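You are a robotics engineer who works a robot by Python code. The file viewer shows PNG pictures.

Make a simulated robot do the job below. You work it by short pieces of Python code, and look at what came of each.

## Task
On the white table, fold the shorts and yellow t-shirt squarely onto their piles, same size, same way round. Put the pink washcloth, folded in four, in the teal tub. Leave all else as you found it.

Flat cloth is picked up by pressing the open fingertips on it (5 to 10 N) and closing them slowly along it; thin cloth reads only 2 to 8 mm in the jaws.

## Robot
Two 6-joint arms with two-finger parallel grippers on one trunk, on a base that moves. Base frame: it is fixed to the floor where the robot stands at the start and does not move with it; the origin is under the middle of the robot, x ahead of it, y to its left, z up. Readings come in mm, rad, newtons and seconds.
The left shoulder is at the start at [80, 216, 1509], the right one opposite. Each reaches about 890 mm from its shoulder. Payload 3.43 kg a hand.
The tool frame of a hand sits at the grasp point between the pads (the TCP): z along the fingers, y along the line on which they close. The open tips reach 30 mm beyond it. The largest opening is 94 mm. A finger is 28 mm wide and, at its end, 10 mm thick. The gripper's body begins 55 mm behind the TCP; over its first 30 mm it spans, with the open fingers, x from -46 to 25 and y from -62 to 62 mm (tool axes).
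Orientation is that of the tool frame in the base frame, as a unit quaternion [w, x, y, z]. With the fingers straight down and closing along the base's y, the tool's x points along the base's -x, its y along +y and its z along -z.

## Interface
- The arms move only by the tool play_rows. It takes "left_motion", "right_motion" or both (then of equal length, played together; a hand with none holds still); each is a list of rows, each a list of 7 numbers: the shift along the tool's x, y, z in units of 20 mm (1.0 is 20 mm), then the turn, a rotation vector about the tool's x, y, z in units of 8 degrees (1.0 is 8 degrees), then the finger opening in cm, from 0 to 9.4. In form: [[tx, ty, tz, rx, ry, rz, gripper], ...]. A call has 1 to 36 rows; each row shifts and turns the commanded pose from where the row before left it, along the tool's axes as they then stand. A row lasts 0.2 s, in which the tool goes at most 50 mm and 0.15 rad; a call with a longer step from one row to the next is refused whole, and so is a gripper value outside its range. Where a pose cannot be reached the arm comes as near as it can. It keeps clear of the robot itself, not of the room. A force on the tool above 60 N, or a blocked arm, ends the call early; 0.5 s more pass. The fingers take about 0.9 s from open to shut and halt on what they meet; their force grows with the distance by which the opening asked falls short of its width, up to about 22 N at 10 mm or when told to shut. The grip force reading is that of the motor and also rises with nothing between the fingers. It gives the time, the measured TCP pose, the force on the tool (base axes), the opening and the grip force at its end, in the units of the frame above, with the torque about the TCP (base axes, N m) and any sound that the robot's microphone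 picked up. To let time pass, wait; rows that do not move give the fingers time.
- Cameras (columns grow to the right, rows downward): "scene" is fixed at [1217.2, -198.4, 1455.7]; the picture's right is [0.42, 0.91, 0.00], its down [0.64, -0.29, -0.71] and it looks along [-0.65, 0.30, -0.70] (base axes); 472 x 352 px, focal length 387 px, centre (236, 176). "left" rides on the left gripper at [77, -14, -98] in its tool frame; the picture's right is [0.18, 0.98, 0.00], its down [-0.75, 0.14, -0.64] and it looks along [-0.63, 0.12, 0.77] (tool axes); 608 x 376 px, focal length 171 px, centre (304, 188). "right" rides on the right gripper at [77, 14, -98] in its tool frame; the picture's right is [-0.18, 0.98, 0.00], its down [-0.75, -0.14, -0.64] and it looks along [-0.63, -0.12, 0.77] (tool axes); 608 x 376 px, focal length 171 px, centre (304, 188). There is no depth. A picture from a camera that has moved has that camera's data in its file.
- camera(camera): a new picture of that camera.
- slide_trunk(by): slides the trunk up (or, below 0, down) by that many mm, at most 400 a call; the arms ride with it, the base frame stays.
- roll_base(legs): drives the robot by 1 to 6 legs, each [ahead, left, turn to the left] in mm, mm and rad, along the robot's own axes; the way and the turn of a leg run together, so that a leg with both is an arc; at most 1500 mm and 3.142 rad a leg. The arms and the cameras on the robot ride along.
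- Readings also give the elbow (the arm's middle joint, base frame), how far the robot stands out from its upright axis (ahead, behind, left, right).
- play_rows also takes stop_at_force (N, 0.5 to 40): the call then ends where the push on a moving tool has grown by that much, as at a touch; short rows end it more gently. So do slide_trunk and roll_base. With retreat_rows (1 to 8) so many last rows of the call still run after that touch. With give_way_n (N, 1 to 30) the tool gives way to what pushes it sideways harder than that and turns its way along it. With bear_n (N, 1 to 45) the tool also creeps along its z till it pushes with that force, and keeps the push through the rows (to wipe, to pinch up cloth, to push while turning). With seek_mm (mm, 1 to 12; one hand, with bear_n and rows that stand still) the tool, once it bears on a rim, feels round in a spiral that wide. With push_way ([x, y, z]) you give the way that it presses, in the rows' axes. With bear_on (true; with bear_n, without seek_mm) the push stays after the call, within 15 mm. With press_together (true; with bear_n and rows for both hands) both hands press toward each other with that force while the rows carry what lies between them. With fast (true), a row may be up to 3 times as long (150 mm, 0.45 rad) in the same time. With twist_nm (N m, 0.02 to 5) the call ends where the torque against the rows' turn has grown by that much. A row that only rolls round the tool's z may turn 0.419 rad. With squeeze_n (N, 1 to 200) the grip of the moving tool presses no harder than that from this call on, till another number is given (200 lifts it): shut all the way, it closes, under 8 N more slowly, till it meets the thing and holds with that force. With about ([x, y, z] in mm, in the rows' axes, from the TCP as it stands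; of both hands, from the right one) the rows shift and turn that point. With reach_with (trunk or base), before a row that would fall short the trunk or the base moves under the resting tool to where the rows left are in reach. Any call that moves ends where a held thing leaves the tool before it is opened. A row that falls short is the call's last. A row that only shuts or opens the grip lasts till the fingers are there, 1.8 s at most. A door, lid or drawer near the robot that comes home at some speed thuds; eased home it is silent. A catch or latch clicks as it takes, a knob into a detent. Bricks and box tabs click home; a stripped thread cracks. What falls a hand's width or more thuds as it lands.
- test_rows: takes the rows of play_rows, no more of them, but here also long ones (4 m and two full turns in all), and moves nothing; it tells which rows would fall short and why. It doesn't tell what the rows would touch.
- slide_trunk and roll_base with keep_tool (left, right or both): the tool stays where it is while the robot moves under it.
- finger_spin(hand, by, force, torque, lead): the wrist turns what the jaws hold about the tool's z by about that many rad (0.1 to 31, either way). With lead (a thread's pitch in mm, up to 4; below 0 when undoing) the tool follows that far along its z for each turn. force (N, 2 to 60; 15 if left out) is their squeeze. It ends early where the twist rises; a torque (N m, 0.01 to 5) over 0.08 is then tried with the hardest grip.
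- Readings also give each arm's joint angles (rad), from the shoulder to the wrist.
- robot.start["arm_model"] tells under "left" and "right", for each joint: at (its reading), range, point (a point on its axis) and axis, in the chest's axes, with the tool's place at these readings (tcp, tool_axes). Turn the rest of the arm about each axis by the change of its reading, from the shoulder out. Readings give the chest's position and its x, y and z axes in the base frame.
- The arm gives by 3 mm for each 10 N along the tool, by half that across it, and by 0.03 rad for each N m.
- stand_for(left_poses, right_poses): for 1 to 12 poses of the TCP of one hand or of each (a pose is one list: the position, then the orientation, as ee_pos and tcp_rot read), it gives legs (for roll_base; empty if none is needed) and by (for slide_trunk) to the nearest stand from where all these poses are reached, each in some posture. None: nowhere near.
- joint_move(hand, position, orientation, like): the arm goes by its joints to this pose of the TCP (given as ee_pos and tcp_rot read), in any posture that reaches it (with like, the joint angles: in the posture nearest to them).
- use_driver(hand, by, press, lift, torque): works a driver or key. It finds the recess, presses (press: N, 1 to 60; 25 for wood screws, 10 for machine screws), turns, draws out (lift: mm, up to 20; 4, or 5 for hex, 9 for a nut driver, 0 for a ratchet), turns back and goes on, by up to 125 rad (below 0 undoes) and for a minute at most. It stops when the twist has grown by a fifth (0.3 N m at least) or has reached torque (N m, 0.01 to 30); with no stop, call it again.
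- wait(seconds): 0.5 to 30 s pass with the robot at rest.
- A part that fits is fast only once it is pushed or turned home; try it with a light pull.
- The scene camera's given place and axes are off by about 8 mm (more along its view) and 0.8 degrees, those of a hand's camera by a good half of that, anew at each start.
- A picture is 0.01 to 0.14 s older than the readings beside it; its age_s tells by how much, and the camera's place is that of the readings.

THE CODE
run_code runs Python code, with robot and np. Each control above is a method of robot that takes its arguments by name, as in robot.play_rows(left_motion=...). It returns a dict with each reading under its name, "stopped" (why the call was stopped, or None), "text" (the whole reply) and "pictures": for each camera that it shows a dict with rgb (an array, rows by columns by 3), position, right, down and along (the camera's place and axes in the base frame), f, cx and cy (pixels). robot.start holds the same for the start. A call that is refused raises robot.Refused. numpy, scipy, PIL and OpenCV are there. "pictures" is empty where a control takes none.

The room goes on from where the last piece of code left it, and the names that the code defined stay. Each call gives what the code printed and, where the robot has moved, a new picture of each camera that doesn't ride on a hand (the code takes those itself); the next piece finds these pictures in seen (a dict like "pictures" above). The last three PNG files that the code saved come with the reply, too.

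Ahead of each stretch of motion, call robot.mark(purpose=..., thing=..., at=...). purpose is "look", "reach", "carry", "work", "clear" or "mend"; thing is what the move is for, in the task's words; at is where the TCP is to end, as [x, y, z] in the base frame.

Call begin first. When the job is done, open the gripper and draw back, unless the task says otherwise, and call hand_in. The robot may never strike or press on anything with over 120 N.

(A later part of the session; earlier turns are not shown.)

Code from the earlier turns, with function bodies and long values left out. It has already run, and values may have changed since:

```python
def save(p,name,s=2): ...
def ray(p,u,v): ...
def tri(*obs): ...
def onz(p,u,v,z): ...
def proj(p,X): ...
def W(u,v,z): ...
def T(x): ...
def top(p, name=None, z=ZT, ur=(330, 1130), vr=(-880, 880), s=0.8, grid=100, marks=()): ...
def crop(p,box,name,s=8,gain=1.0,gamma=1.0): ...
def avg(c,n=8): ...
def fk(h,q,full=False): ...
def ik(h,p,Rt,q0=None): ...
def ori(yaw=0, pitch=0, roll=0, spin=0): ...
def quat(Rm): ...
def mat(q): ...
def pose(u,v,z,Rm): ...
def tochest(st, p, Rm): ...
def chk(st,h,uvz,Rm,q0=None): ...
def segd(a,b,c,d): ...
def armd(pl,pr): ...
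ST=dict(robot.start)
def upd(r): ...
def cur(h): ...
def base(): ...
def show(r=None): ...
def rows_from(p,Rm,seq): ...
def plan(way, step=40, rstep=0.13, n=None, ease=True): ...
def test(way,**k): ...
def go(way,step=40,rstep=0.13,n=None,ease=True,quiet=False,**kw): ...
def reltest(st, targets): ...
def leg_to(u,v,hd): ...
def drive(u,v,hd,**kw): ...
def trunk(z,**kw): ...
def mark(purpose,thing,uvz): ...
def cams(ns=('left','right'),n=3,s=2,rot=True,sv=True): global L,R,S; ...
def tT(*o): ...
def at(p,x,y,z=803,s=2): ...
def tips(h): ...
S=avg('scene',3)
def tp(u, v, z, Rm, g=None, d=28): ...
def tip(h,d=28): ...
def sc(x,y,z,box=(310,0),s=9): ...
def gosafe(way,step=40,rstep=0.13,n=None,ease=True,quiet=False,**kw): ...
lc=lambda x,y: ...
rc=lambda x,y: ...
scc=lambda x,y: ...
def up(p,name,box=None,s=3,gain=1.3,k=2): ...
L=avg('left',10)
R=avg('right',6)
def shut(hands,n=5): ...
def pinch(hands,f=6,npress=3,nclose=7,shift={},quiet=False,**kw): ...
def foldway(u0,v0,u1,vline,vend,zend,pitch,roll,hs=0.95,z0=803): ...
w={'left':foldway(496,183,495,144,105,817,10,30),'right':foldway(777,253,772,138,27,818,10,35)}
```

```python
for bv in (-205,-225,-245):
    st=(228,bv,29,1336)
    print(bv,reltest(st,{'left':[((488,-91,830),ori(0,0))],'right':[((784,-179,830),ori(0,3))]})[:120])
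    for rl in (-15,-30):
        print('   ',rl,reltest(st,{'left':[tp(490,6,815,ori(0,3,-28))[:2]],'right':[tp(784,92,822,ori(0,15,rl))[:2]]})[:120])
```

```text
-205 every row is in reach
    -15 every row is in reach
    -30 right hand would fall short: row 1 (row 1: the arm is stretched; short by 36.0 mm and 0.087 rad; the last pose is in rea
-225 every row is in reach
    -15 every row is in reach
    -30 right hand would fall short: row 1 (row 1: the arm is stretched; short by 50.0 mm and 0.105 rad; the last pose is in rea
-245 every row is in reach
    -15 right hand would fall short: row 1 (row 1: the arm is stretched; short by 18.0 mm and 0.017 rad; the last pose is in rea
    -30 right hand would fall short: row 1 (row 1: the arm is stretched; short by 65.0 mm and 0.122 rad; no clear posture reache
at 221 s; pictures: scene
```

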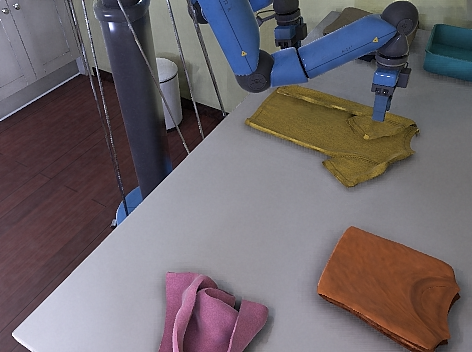

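```python
mark('reach','yellow t-shirt',(784,-179,865))
drive(228,-212,29)
gosafe({'left':[((488,-91,862),ori(0,2),4.2)],'right':[((784,-179,865),ori(0,3),4.2)]},step=30)
cams(('left','right'),n=3,sv=False)
top(L,'a.png',z=804,ur=(430,630),vr=(-200,40),s=3,grid=20,marks=tips('left'))
top(R,'b.png',z=806,ur=(680,900),vr=(-280,-40),s=3,grid=20,marks=tips('right'));
```

```text
left [511.8 -34.4 907.1] zdir [ 0.24  0.01 -0.97] ydir [-0.    1.    0.01] F [-0.   1.   1.1] w 42.4 gf 0.0 q [-0.68 -0.15  0.    2.27 -0.05 -1.88  0.15]
right [ 796.9 -143.1  910.7] zdir [ 0.1   0.01 -0.99] ydir [-0.    1.    0.01] F [-0.6  0.  -0.3] w 42.4 gf 0.1 q [-0.03  0.28  0.    1.78 -0.05 -1.97  0.52]
base [ 230.3 -217.6   29.1 1336.3] t 222.7
  > left joints allow a turn about the tool's z of: [3.316, -2.618]
  > right joints allow a turn about the tool's z of: [2.443, -3.316]
left [488.4 -91.  862. ] zdir [ 0.03  0.   -1.  ] ydir [-0.  1.  0.] F [0.8 2.3 1. ] w 42.4 gf 0.1 q [-0.85 -0.1   0.    2.09 -0.01 -1.96  0.34]
right [ 784.1 -178.7  865. ] zdir [ 0.05 -0.   -1.  ] ydir [-0.  1. -0.] F [-0.3  1.1 -1.5] w 42.4 gf 0.1 q [ 0.04  0.19  0.    1.76 -0.03 -1.9   0.46]
base [ 230.3 -216.9   29.1 1336.3] t 224.1
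at 224 s; pictures: scene, a.png, b.png
```

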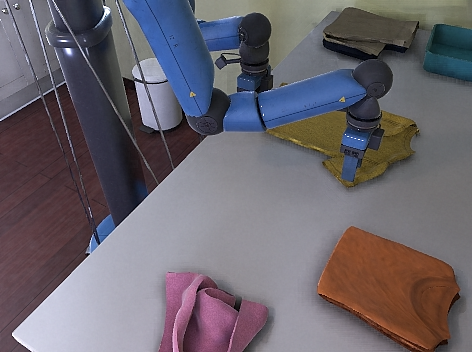

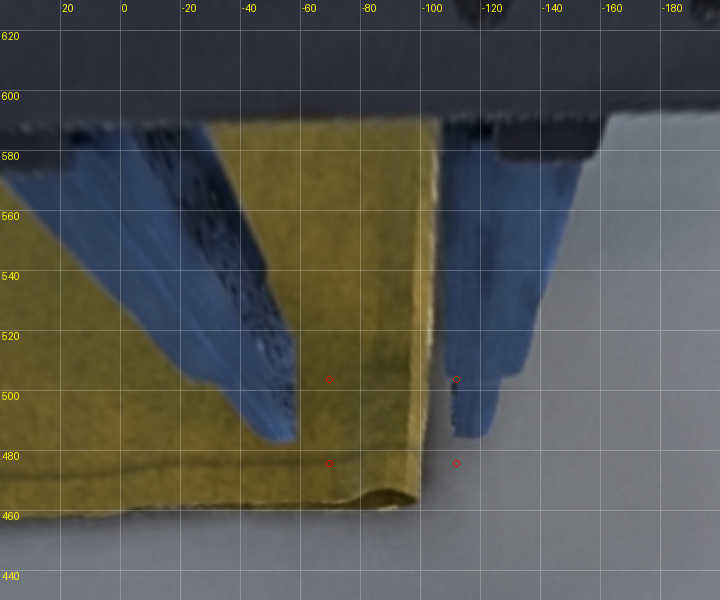

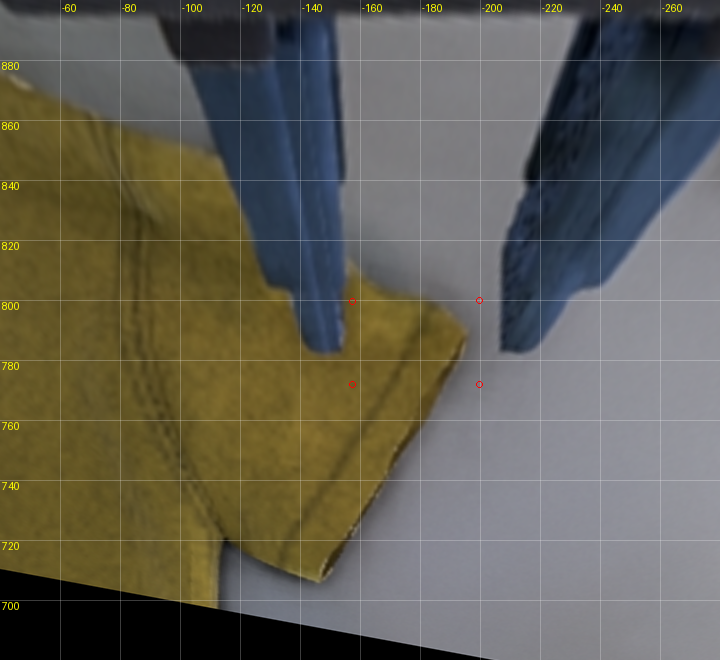

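```python
gosafe({'left':[((484,-89,835),ori(0,0),4.2)],'right':[((782,-178,835),ori(0,2),4.2)]},step=18,quiet=True)
pinch(['left','right'],shift={'left':15,'right':15})
tl,tr=tip('left'),tip('right');print(tl,tr)
assert 1<ST['left_grip_width']<12 and 1<ST['right_grip_width']<12
mark('work','yellow t-shirt',(788,98,848))
w={'left':foldway(tl[0],tl[1],486,-36,2,816,10,-30),'right':foldway(tr[0],tr[1],786,-42,86,824,14,-15)}
gosafe(w,step=22)
cams(('scene','left','right'),n=3)
top(S,'scene.png',z=808,ur=(430,930),vr=(-220,320),s=2,grid=50);
```

```text
> left joints allow a turn about the tool's z of: [3.142, -2.618]
  > right joints allow a turn about the tool's z of: [2.443, -3.491]
left [482.7 -75.7 832. ] zdir [ 0.01  0.   -1.  ] ydir [0.01 1.   0.  ] F [-0.1 -0.9  4.5] w 7.2 gf 3.1 q [-0.8  -0.14  0.    2.03 -0.   -1.88  0.28]
right [ 782.2 -164.4  832.3] zdir [ 0.04  0.   -1.  ] ydir [-0.  1.  0.] F [ 0.1 -0.6  6. ] w 4.0 gf 20.5 q [ 0.01  0.19  0.    1.65 -0.02 -1.8   0.49]
base [ 229.3 -217.7   29.1 1336.3] t 228.7
[482.9 -75.7 804. ] [ 783.2 -164.3  804.3]
Traceback (most recent call last):
  File "code75", line 8, in <module>
    gosafe(w,step=22)
    ~~~~~~^^^^^^^^^^^
  File "code36", line 8, in gosafe
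    if 'every row is in reach' not in t: raise RuntimeError('NOT PLAYED: '+t)
                                         ^^^^^^^^^^^^^^^^^^^^^^^^^^^^^^^^^^^^
RuntimeError: NOT PLAYED: right hand would fall short: row 18 (row 18: the arm is stretched; short by 8.0 mm and 0.017 rad; the last pose is in reach with the trunk moved by -50.0 mm; with reach_with the robot looks for a place from which the rows are in reach)
at 229 s; pictures: scene
```

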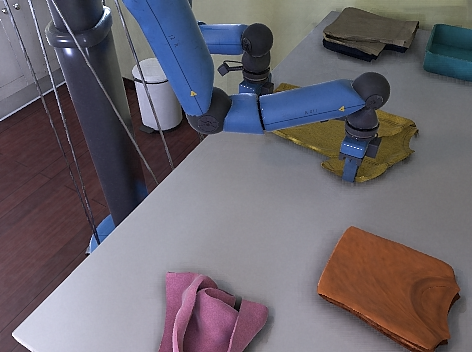

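```python
w['right'][-2]=tp(785,54,878,ori(0,14,-9));w['right'][-1]=tp(786,86,824,ori(0,14,-13))
gosafe(w,step=22)
cams(('scene','left','right'),n=3)
top(S,'scene.png',z=808,ur=(430,930),vr=(-220,320),s=2,grid=50);
```

```text
> left joints allow a turn about the tool's z of: [2.793, -3.142]
  > right joints allow a turn about the tool's z of: [1.92, -4.014]
left [485.2  16.7 837.5] zdir [ 0.05 -0.5  -0.86] ydir [ 0.02  0.86 -0.5 ] F [-0.5  1.4  2.4] w 3.6 gf 22.3 q [-0.14 -0.14  0.    1.96  0.54 -1.92 -0.22]
right [779.8  92.7 846.7] zdir [ 0.24 -0.23 -0.94] ydir [ 0.06  0.97 -0.22] F [-1.3 -1.6 -0.6] w 4.0 gf 20.3 q [-0.49  0.83  0.    0.61 -0.33 -1.51  1.06]
base [ 230.2 -217.1   29.1 1336.3] t 232.8
at 233 s; pictures: scene, left.png, right.png, scene.png
```

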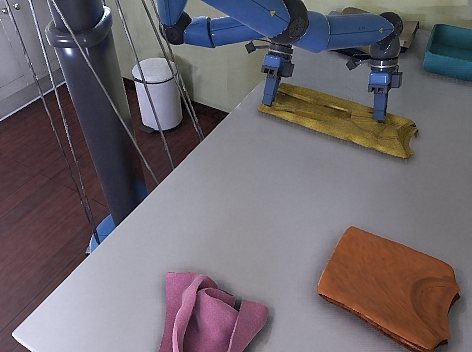

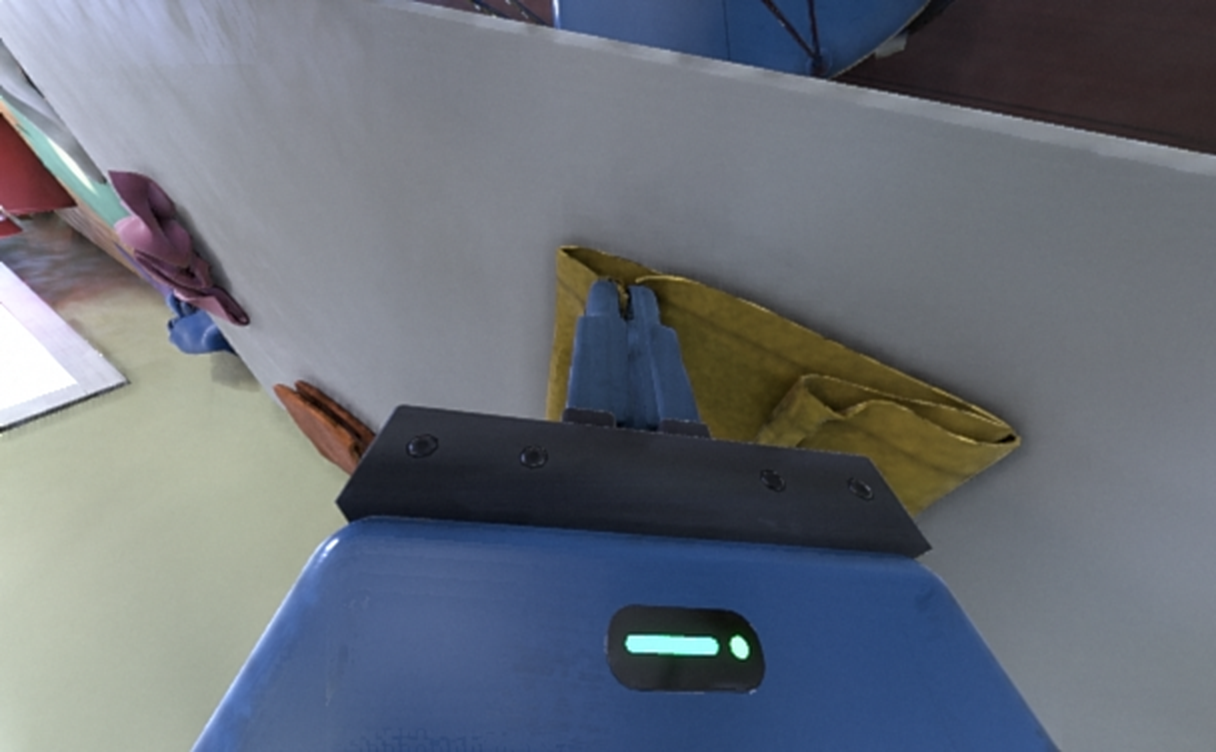

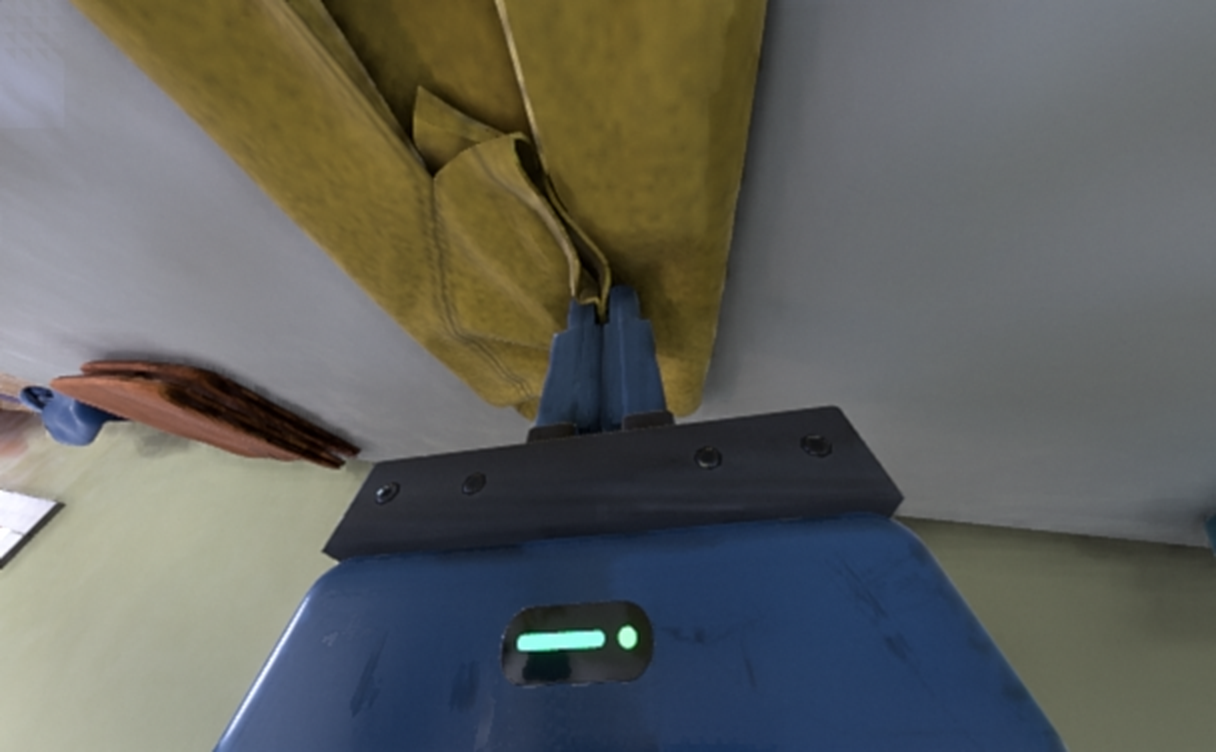

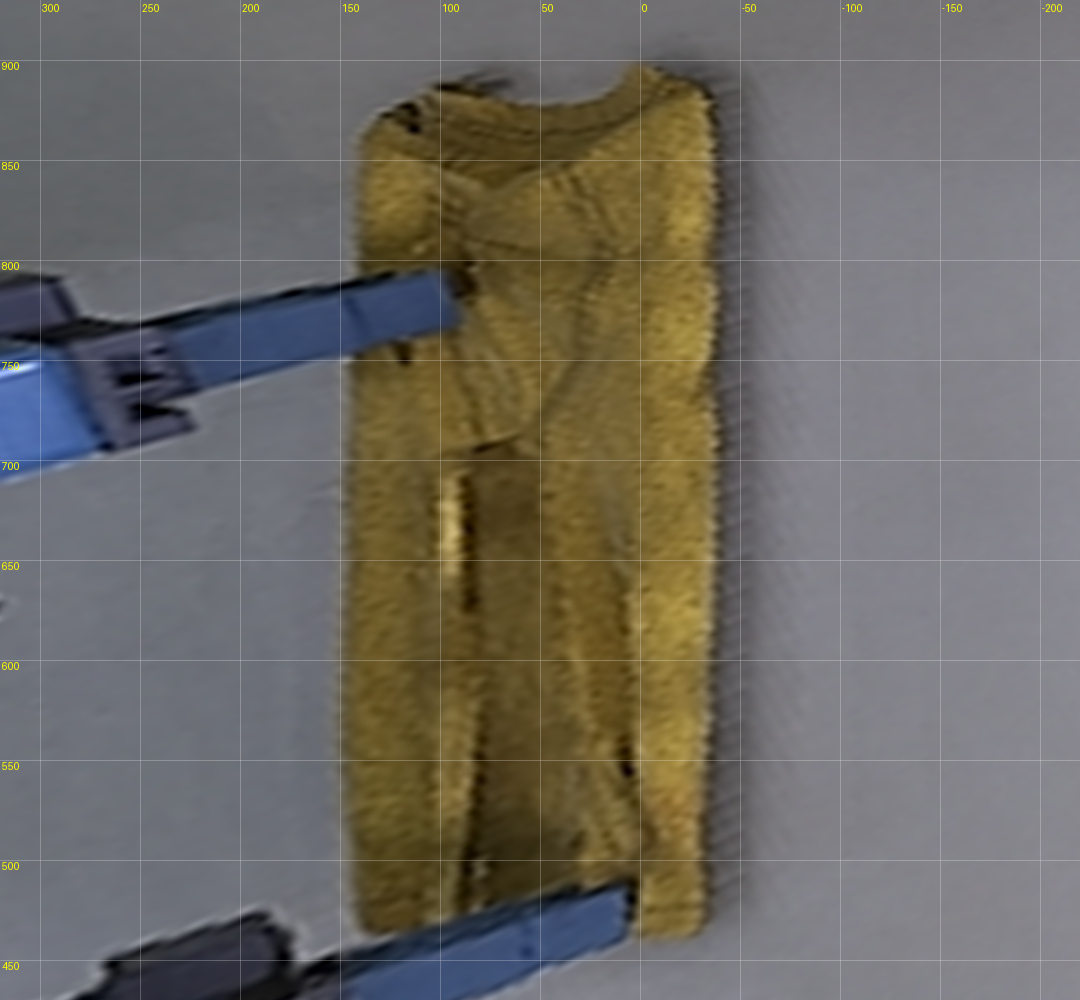

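```python
mark('clear','yellow t-shirt',(520,60,900))
gosafe({'left':[tp(486,3,816,ori(0,3,-28),0),tp(486,6,821,ori(0,3,-26),2.6)],'right':[tp(786,86,825,ori(0,14,-12),0),tp(786,88,829,ori(0,14,-11),2.6)]},n=4,ease=False,quiet=True)
gosafe({'left':[tp(488,20,848,ori(0,8,-12),3.2),((520,30,905),ori(0,14,0),4.4)],'right':[tp(786,100,858,ori(0,14,-4),3.2),((790,50,910),ori(0,10,0),4.4)]},step=28)
for bu in (170,190):
    st=(bu,50,0,1336)
    print(bu,reltest(st,{'left':[((863,118,830),ori(0,0,-8,-90))],'right':[((874,-17,830),ori(0,0,8,90))]})[:150])
    print('  p6',reltest(st,{'left':[((863,118,830),ori(0,5,-8,-90))],'right':[((874,-17,830),ori(0,5,8,90))]})[:150])
    for p in (10,25,40):
        print('   ',p,reltest(st,{'left':[tp(485,118,828,ori(0,p,-8,-90))[:2]],'right':[tp(475,-17,828,ori(0,p,8,90))[:2]]})[:150])
    print('  mid',reltest(st,{'left':[tp(665,118,975,ori(0,30,-8,-90))[:2]],'right':[tp(665,-17,985,ori(0,30,8,90))[:2]]})[:150])
cams(('scene',),n=3,sv=False)
top(S,'scene.png',z=808,ur=(430,930),vr=(-220,320),s=2,grid=50);
```

```text
> left joints allow a turn about the tool's z of: [2.793, -2.967]
  > right joints allow a turn about the tool's z of: [2.094, -3.84]
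left [520.3  30.1 905.5] zdir [ 0.24 -0.   -0.97] ydir [-0.  1. -0.] F [0.9 1.9 0.9] w 42.4 gf 0.1 q [-0.44 -0.14  0.    2.26  0.02 -1.87 -0.06]
right [789.5  49.9 909.6] zdir [ 0.18  0.   -0.98] ydir [-0.  1.  0.] F [-1.8 -0.2 -1.4] w 45.2 gf 0.0 q [-0.36  0.58  0.    1.3  -0.14 -1.76  0.84]
base [ 230.5 -216.9   29.1 1336.3] t 236.6
170 left hand would fall short: row 1 (row 1: the arm is stretched; short by 8.0 mm and 0.017 rad; the last pose is in reach with the trunk moved by -50.0
  p6 right hand would fall short: row 1 (row 1: the arm is stretched; short by 4.0 mm and 0.052 rad; the last pose is in reach with the trunk moved by -50.
    10 every row is in reach
    25 every row is in reach
    40 every row is in reach
  mid every row is in reach
190 every row is in reach
  p6 every row is in reach
    10 every row is in reach
    25 every row is in reach
    40 right hand would fall short: row 1 (row 1: the arm would meet the robot's body; short by 5.0 mm and 0.035 rad; no clear posture reaches the last pose 
  mid every row is in reach
at 237 s; pictures: scene, scene.png
```

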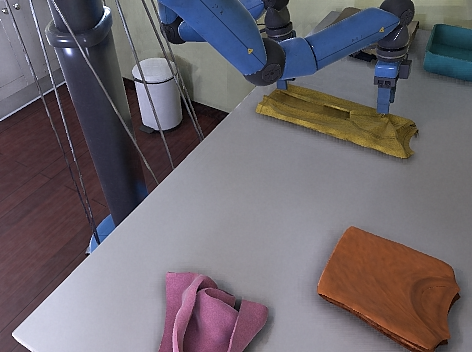

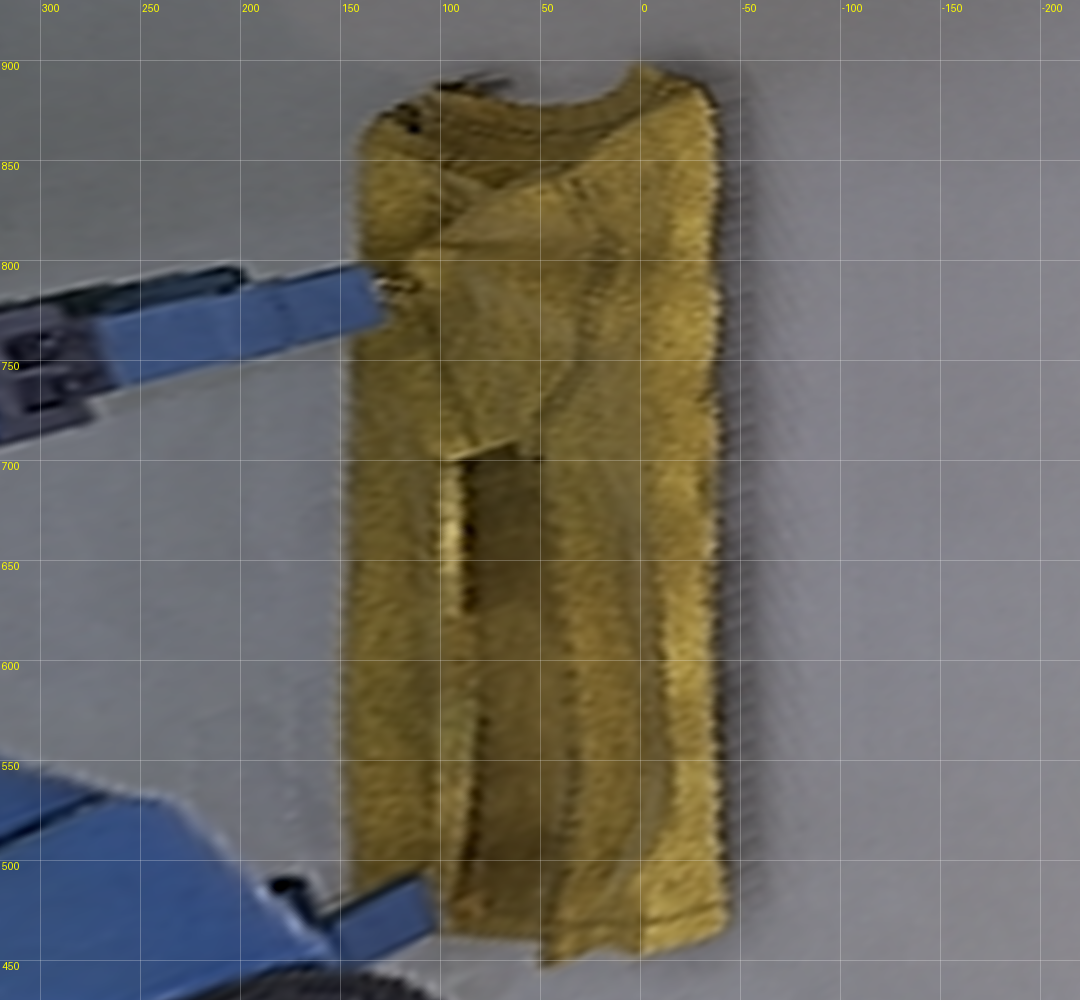

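```python
mark('reach','yellow t-shirt',(865,50,870))
drive(197,50,0)
gosafe({'left':[((740,150,900),ori(0,6,-4,-50),4.4),((860,123,872),ori(0,2,-8,-88),4.4)],'right':[((845,-25,895),ori(0,5,4,50),4.4),((870,-22,872),ori(0,2,8,88),4.4)]},step=35)
cams(('left','right'),n=3,sv=False)
def tipz(h,z=803):
    p,Rm=cur(h);w=ST[h+'_grip_width'];return [T(p+Rm@np.array([a,b*w/2,30])) for a in(-14,14) for b in(-1,1)]
top(L,'a.png',z=808,ur=(760,940),vr=(-70,190),s=3.5,grid=20,marks=tips('left'))
top(R,'b.png',z=808,ur=(760,940),vr=(-70,190),s=3.5,grid=20,marks=tips('right'));
```

```text
left [569.4 130.6 905. ] zdir [ 0.22 -0.12 -0.97] ydir [0.49 0.87 0.  ] F [ 0.8  1.5 -0.7] w 42.4 gf 0.0 q [-0.44 -0.15  0.    2.26  0.02 -1.86 -0.06]
right [814.1  15.9 909.9] zdir [ 0.15 -0.09 -0.98] ydir [0.49 0.87 0.  ] F [-0.8 -0.1 -1.3] w 45.2 gf 0.0 q [-0.37  0.57  0.    1.3  -0.14 -1.76  0.84]
base [ 1.9640e+02  5.8200e+01 -3.0000e-01  1.3363e+03] t 239.2
  > left joints allow a turn about the tool's z of: [1.571, -4.189]
  > right joints allow a turn about the tool's z of: [4.363, -1.571]
left [859.8 120.9 872.5] zdir [ 0.03 -0.14 -0.99] ydir [1.   0.03 0.03] F [ 1.1  1.3 -0.5] w 42.4 gf 0.0 q [-0.21  0.73  0.    0.91  0.13 -1.57 -1.32]
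right [869.4 -23.5 872.4] zdir [ 0.03  0.14 -0.99] ydir [-1.    0.03 -0.03] F [-0.2  0.2  0.1] w 45.2 gf 0.0 q [-0.18  0.77  0.    0.84  0.13 -1.55 -1.36]
base [ 1.9610e+02  5.7300e+01 -3.0000e-01  1.3363e+03] t 243.3
at 243 s; pictures: scene, a.png, b.png
```

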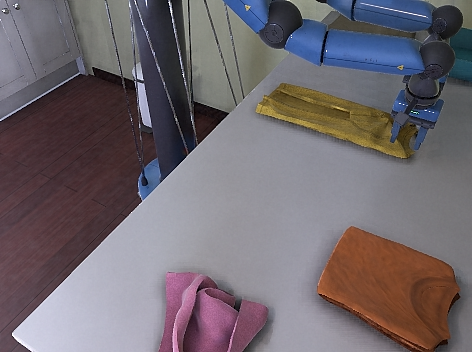

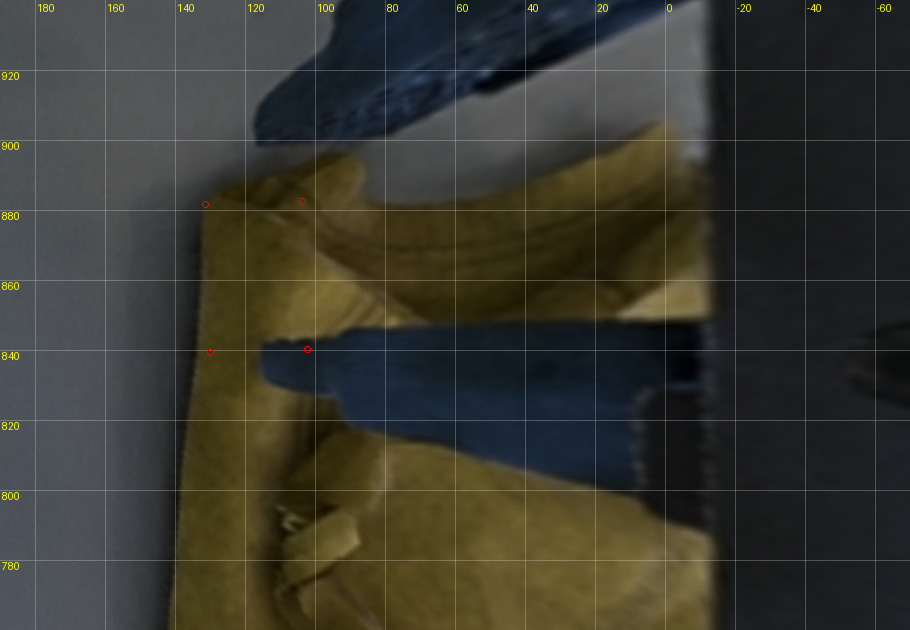

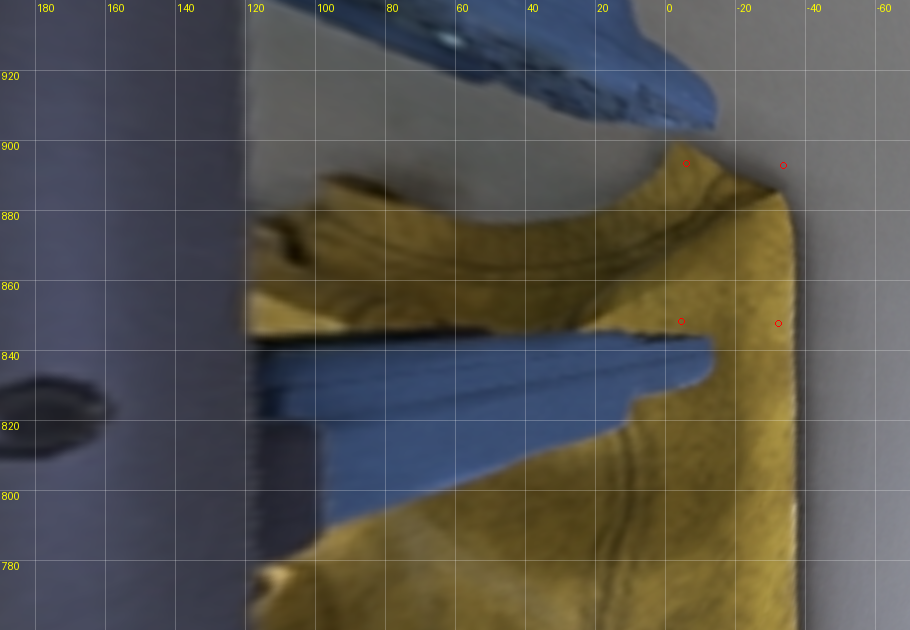

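```python
gosafe({'left':[((867,122,838),ori(0,1,-7,-90),5.2)],'right':[((874,-21,838),ori(0,1,7,90),5.2)]},step=15,quiet=True)
pinch(['left','right'],f=7,shift={'left':-18,'right':18})
tl,tr=tip('left'),tip('right');print(tl,tr)
cams(('scene','left','right'),n=2)
top(S,'scene.png',z=808,ur=(430,930),vr=(-220,320),s=2,grid=50);
```

```text
> left joints allow a turn about the tool's z of: [1.571, -4.363]
  > right joints allow a turn about the tool's z of: [4.363, -1.571]
left [849.6 121.3 833.3] zdir [ 0.03 -0.13 -0.99] ydir [1.   0.   0.03] F [ 3.7 -0.1  7.2] w 5.6 gf 14.7 q [-0.21  0.72  0.    0.81  0.12 -1.47 -1.36]
right [857.7 -19.1 834.4] zdir [ 0.02  0.12 -0.99] ydir [-1.   -0.   -0.02] F [0.6 1.4 7.8] w 4.8 gf 14.6 q [-0.2   0.76  0.    0.73  0.12 -1.45 -1.39]
base [ 1.9480e+02  5.7300e+01 -3.0000e-01  1.3362e+03] t 247.5
[850.3 117.8 805.5] [858.3 -15.7 806.6]
at 248 s; pictures: scene, left.png, right.png, scene.png
```

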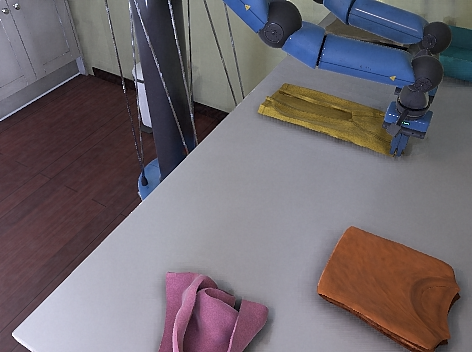

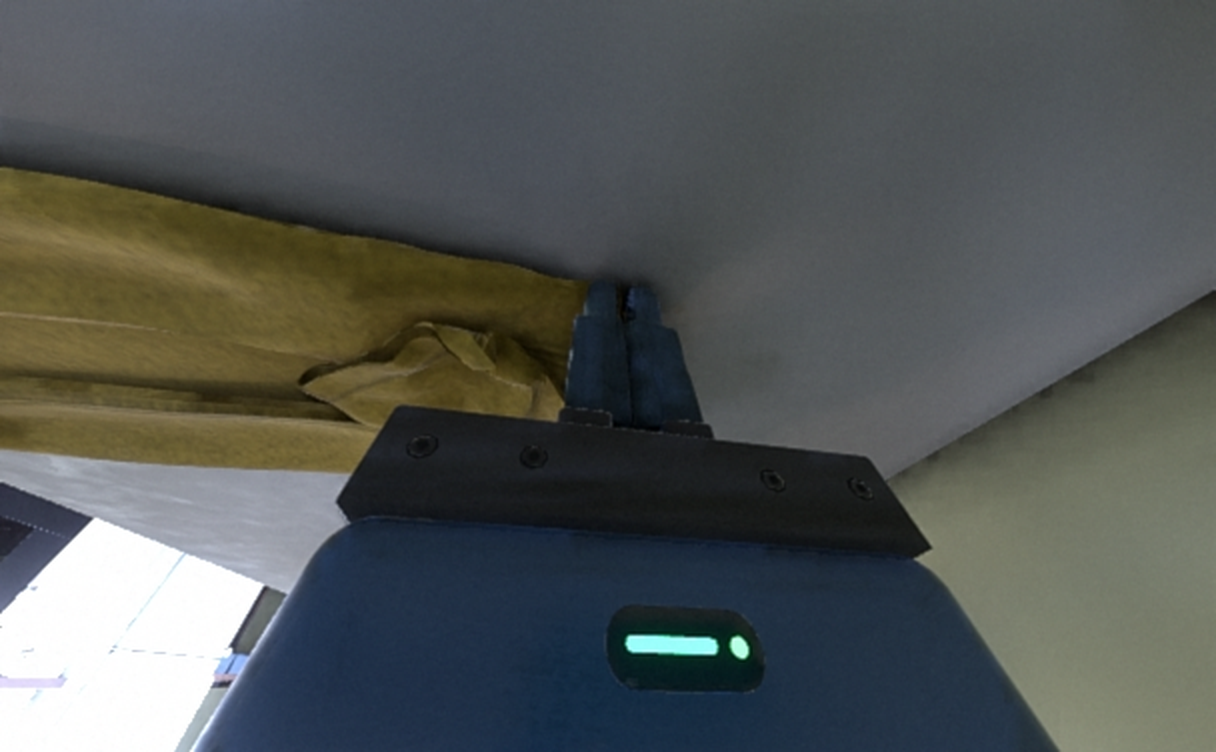

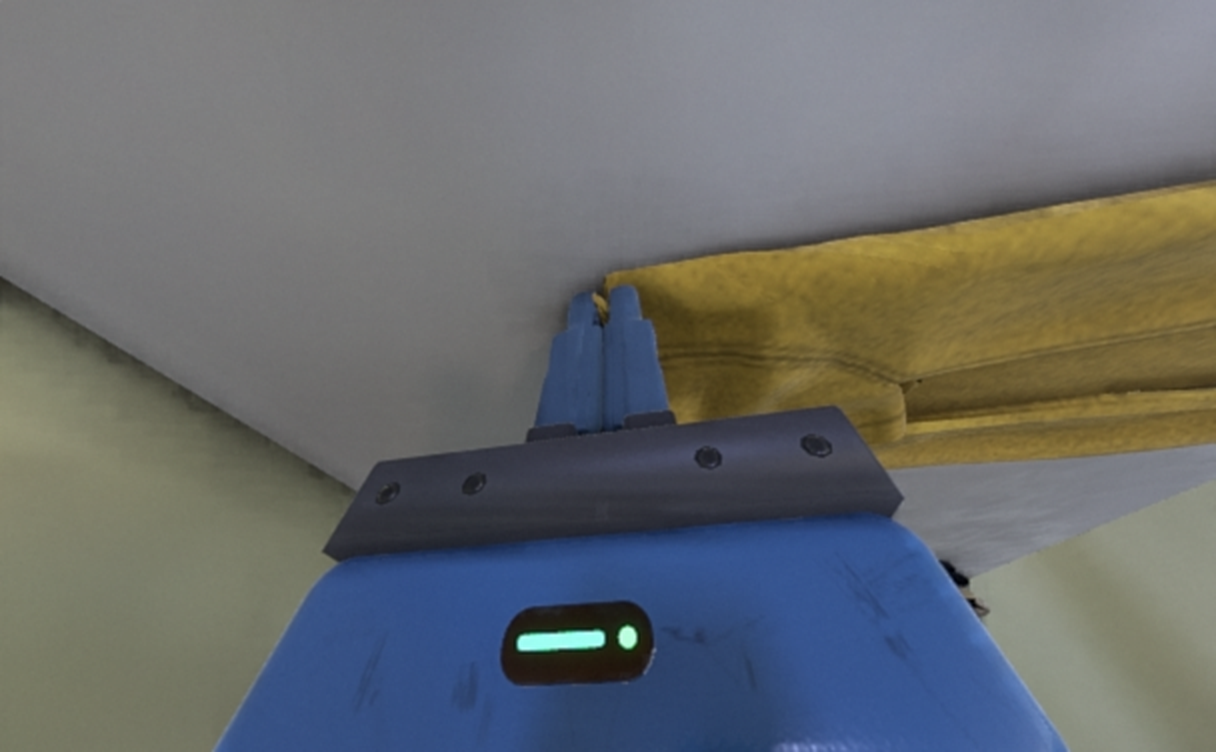

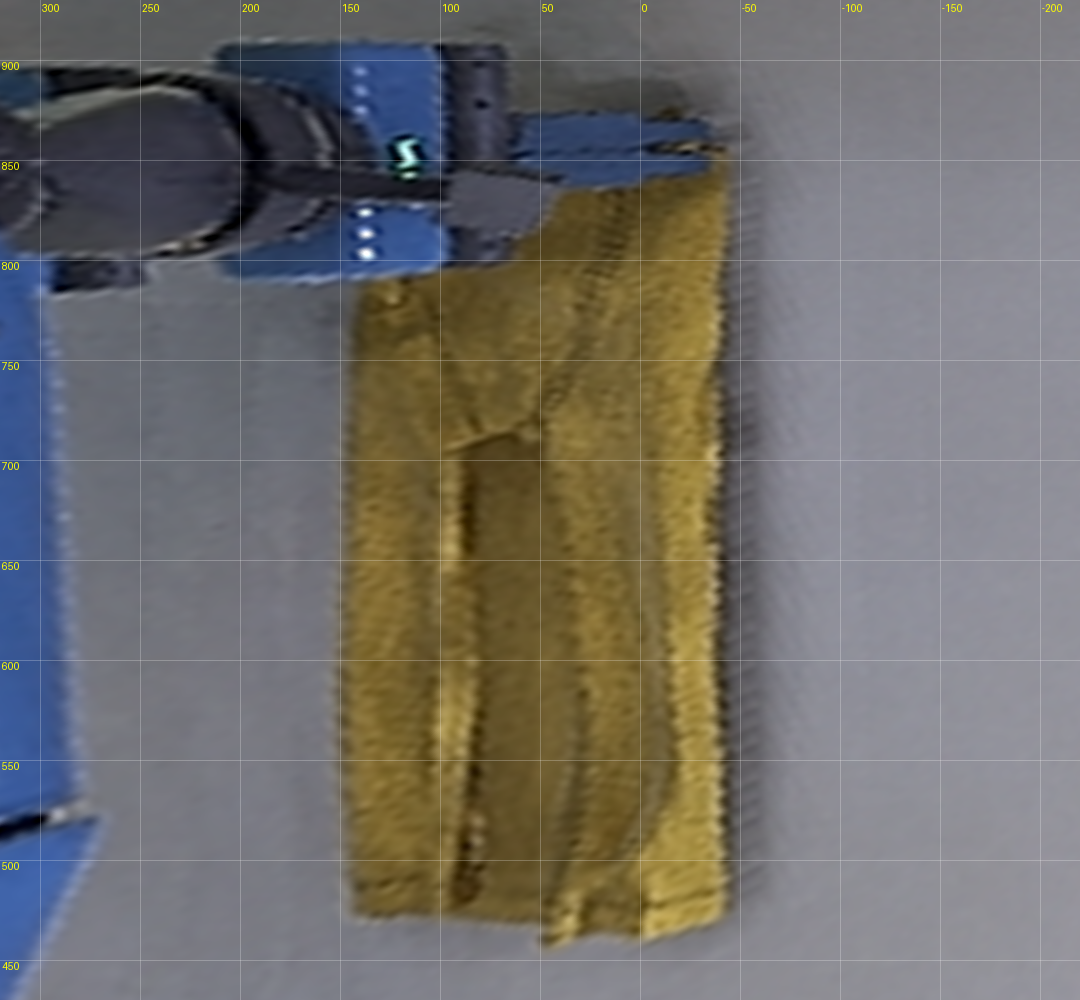

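```python
mark('work','yellow t-shirt',(490,50,850))
pts=[(825,880,10),(750,945,22),(660,960,30),(560,915,30),(498,830,28)]
w={'left':[tp(u-(4 if u>600 else -3),118+(850-u)*.008,z,ori(0,p,-7,-90)) for u,z,p in pts],'right':[tp(u+(4 if u>600 else -4),-16+(850-u)*.004,z,ori(0,p,7,90)) for u,z,p in pts]}
gosafe(w,step=24)
cams(('scene','left','right'),n=2)
top(S,'scene.png',z=815,ur=(400,800),vr=(-120,280),s=2.5,grid=50);
```

```text
> left joints allow a turn about the tool's z of: [2.094, -3.665]
  > right joints allow a turn about the tool's z of: [3.665, -2.094]
left [486.9 125.8 854.1] zdir [ 0.45 -0.12 -0.88] ydir [ 0.89 -0.01  0.46] F [ 0.7 -0.   1.2] w 4.8 gf 13.6 q [-0.8  -0.52  0.    2.31 -0.25 -1.36 -0.8 ]
right [479.8 -16.3 851.9] zdir [ 0.46  0.12 -0.88] ydir [-0.89  0.   -0.46] F [0.4 0.7 0.4] w 4.4 gf 14.4 q [-0.82 -0.55  0.    2.31 -0.26 -1.34 -0.78]
base [ 1.9590e+02  5.7200e+01 -3.0000e-01  1.3363e+03] t 253.3
at 254 s; pictures: scene, left.png, right.png, scene.png
```

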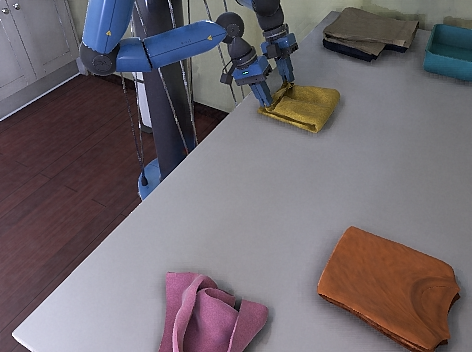

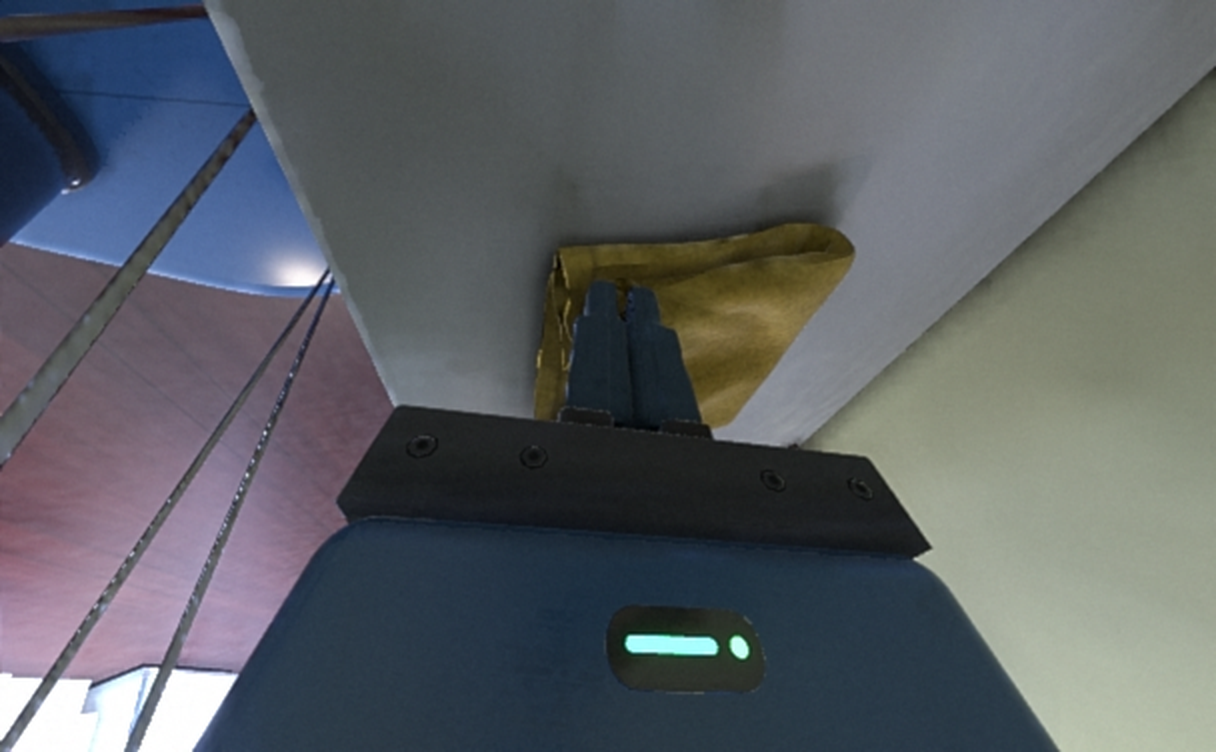

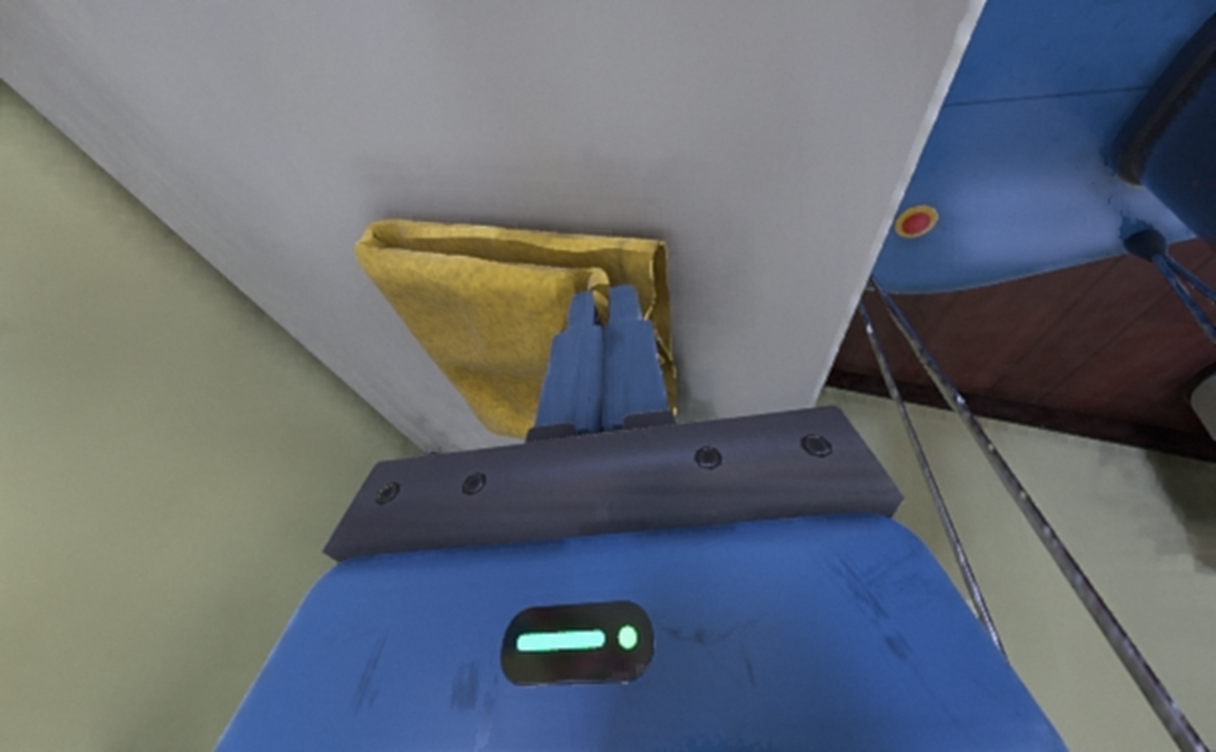

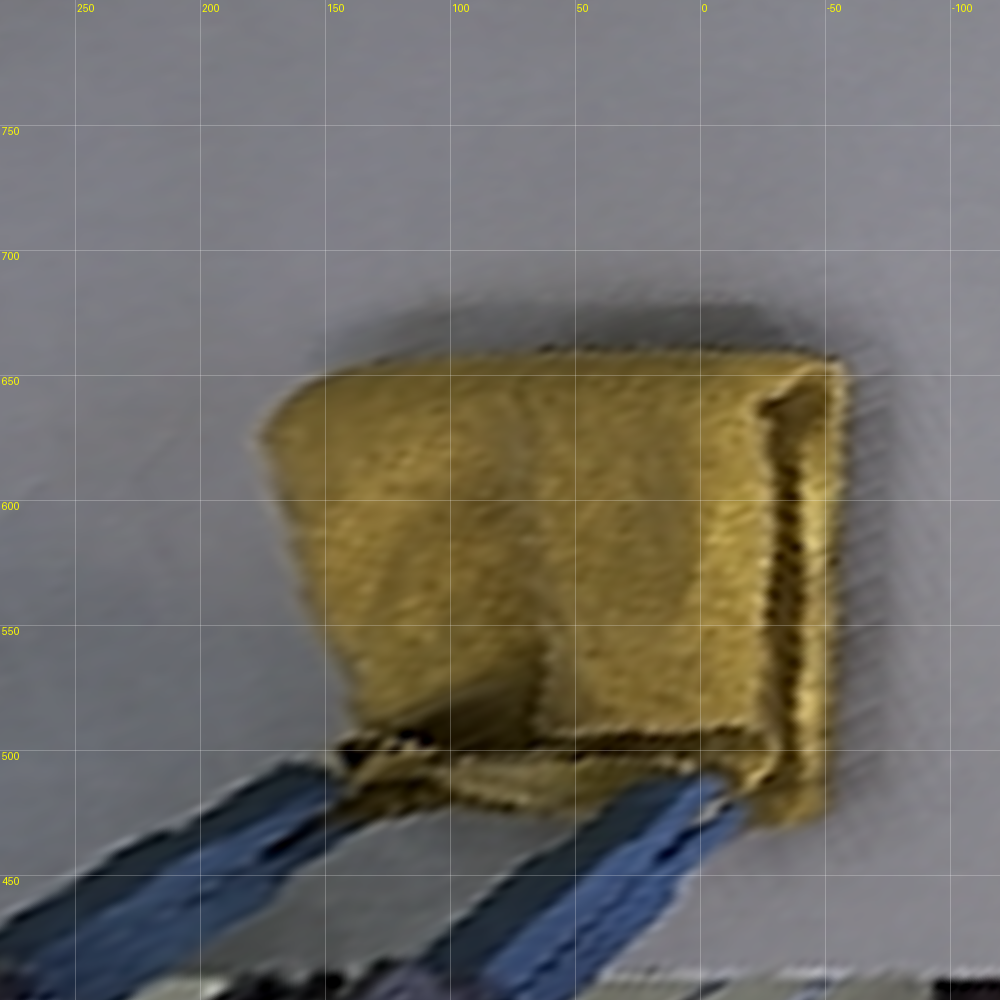

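```python
gosafe({'left':[tp(489,122,826,ori(0,28,-7,-90),0),tp(488,122,827,ori(0,28,-7,-90),0),tp(483,122,834,ori(0,27,-7,-90),3.0)],'right':[tp(483,-13,826,ori(0,27,7,90),0),tp(482,-13,827,ori(0,27,7,90),0),tp(477,-13,834,ori(0,26,7,90),3.0)]},n=7,ease=False,quiet=True)
mark('clear','yellow t-shirt',(480,50,920))
gosafe({'left':[tp(466,128,858,ori(0,20,-7,-90),3.4),((500,230,925),ori(0,16,0,-70),4)],'right':[tp(461,-19,858,ori(0,20,7,90),3.4),((520,-50,925),ori(0,16,0,80),5)]},step=28)
cams(('scene','left','right'),n=4)
top(S,'scene.png',z=822,ur=(400,800),vr=(-120,280),s=2.5,grid=50);
```

```text
> left joints allow a turn about the tool's z of: [1.92, -4.014]
  > right joints allow a turn about the tool's z of: [3.84, -1.92]
left [499.7 230.  924.8] zdir [ 0.28 -0.01 -0.96] ydir [0.9  0.34 0.26] F [1.6 0.8 1.2] w 40.8 gf 0.0 q [-0.24 -0.44  0.    2.54 -0.06 -1.83 -1.01]
right [520.5 -50.9 925.5] zdir [ 0.28 -0.   -0.96] ydir [-0.95  0.17 -0.27] F [-0.6  1.2 -2.1] w 49.6 gf 0.1 q [-0.52 -0.29  0.    2.44 -0.15 -1.9  -0.94]
base [ 1.9560e+02  5.7100e+01 -3.0000e-01  1.3363e+03] t 257.9
at 258 s; pictures: scene, left.png, right.png, scene.png
```

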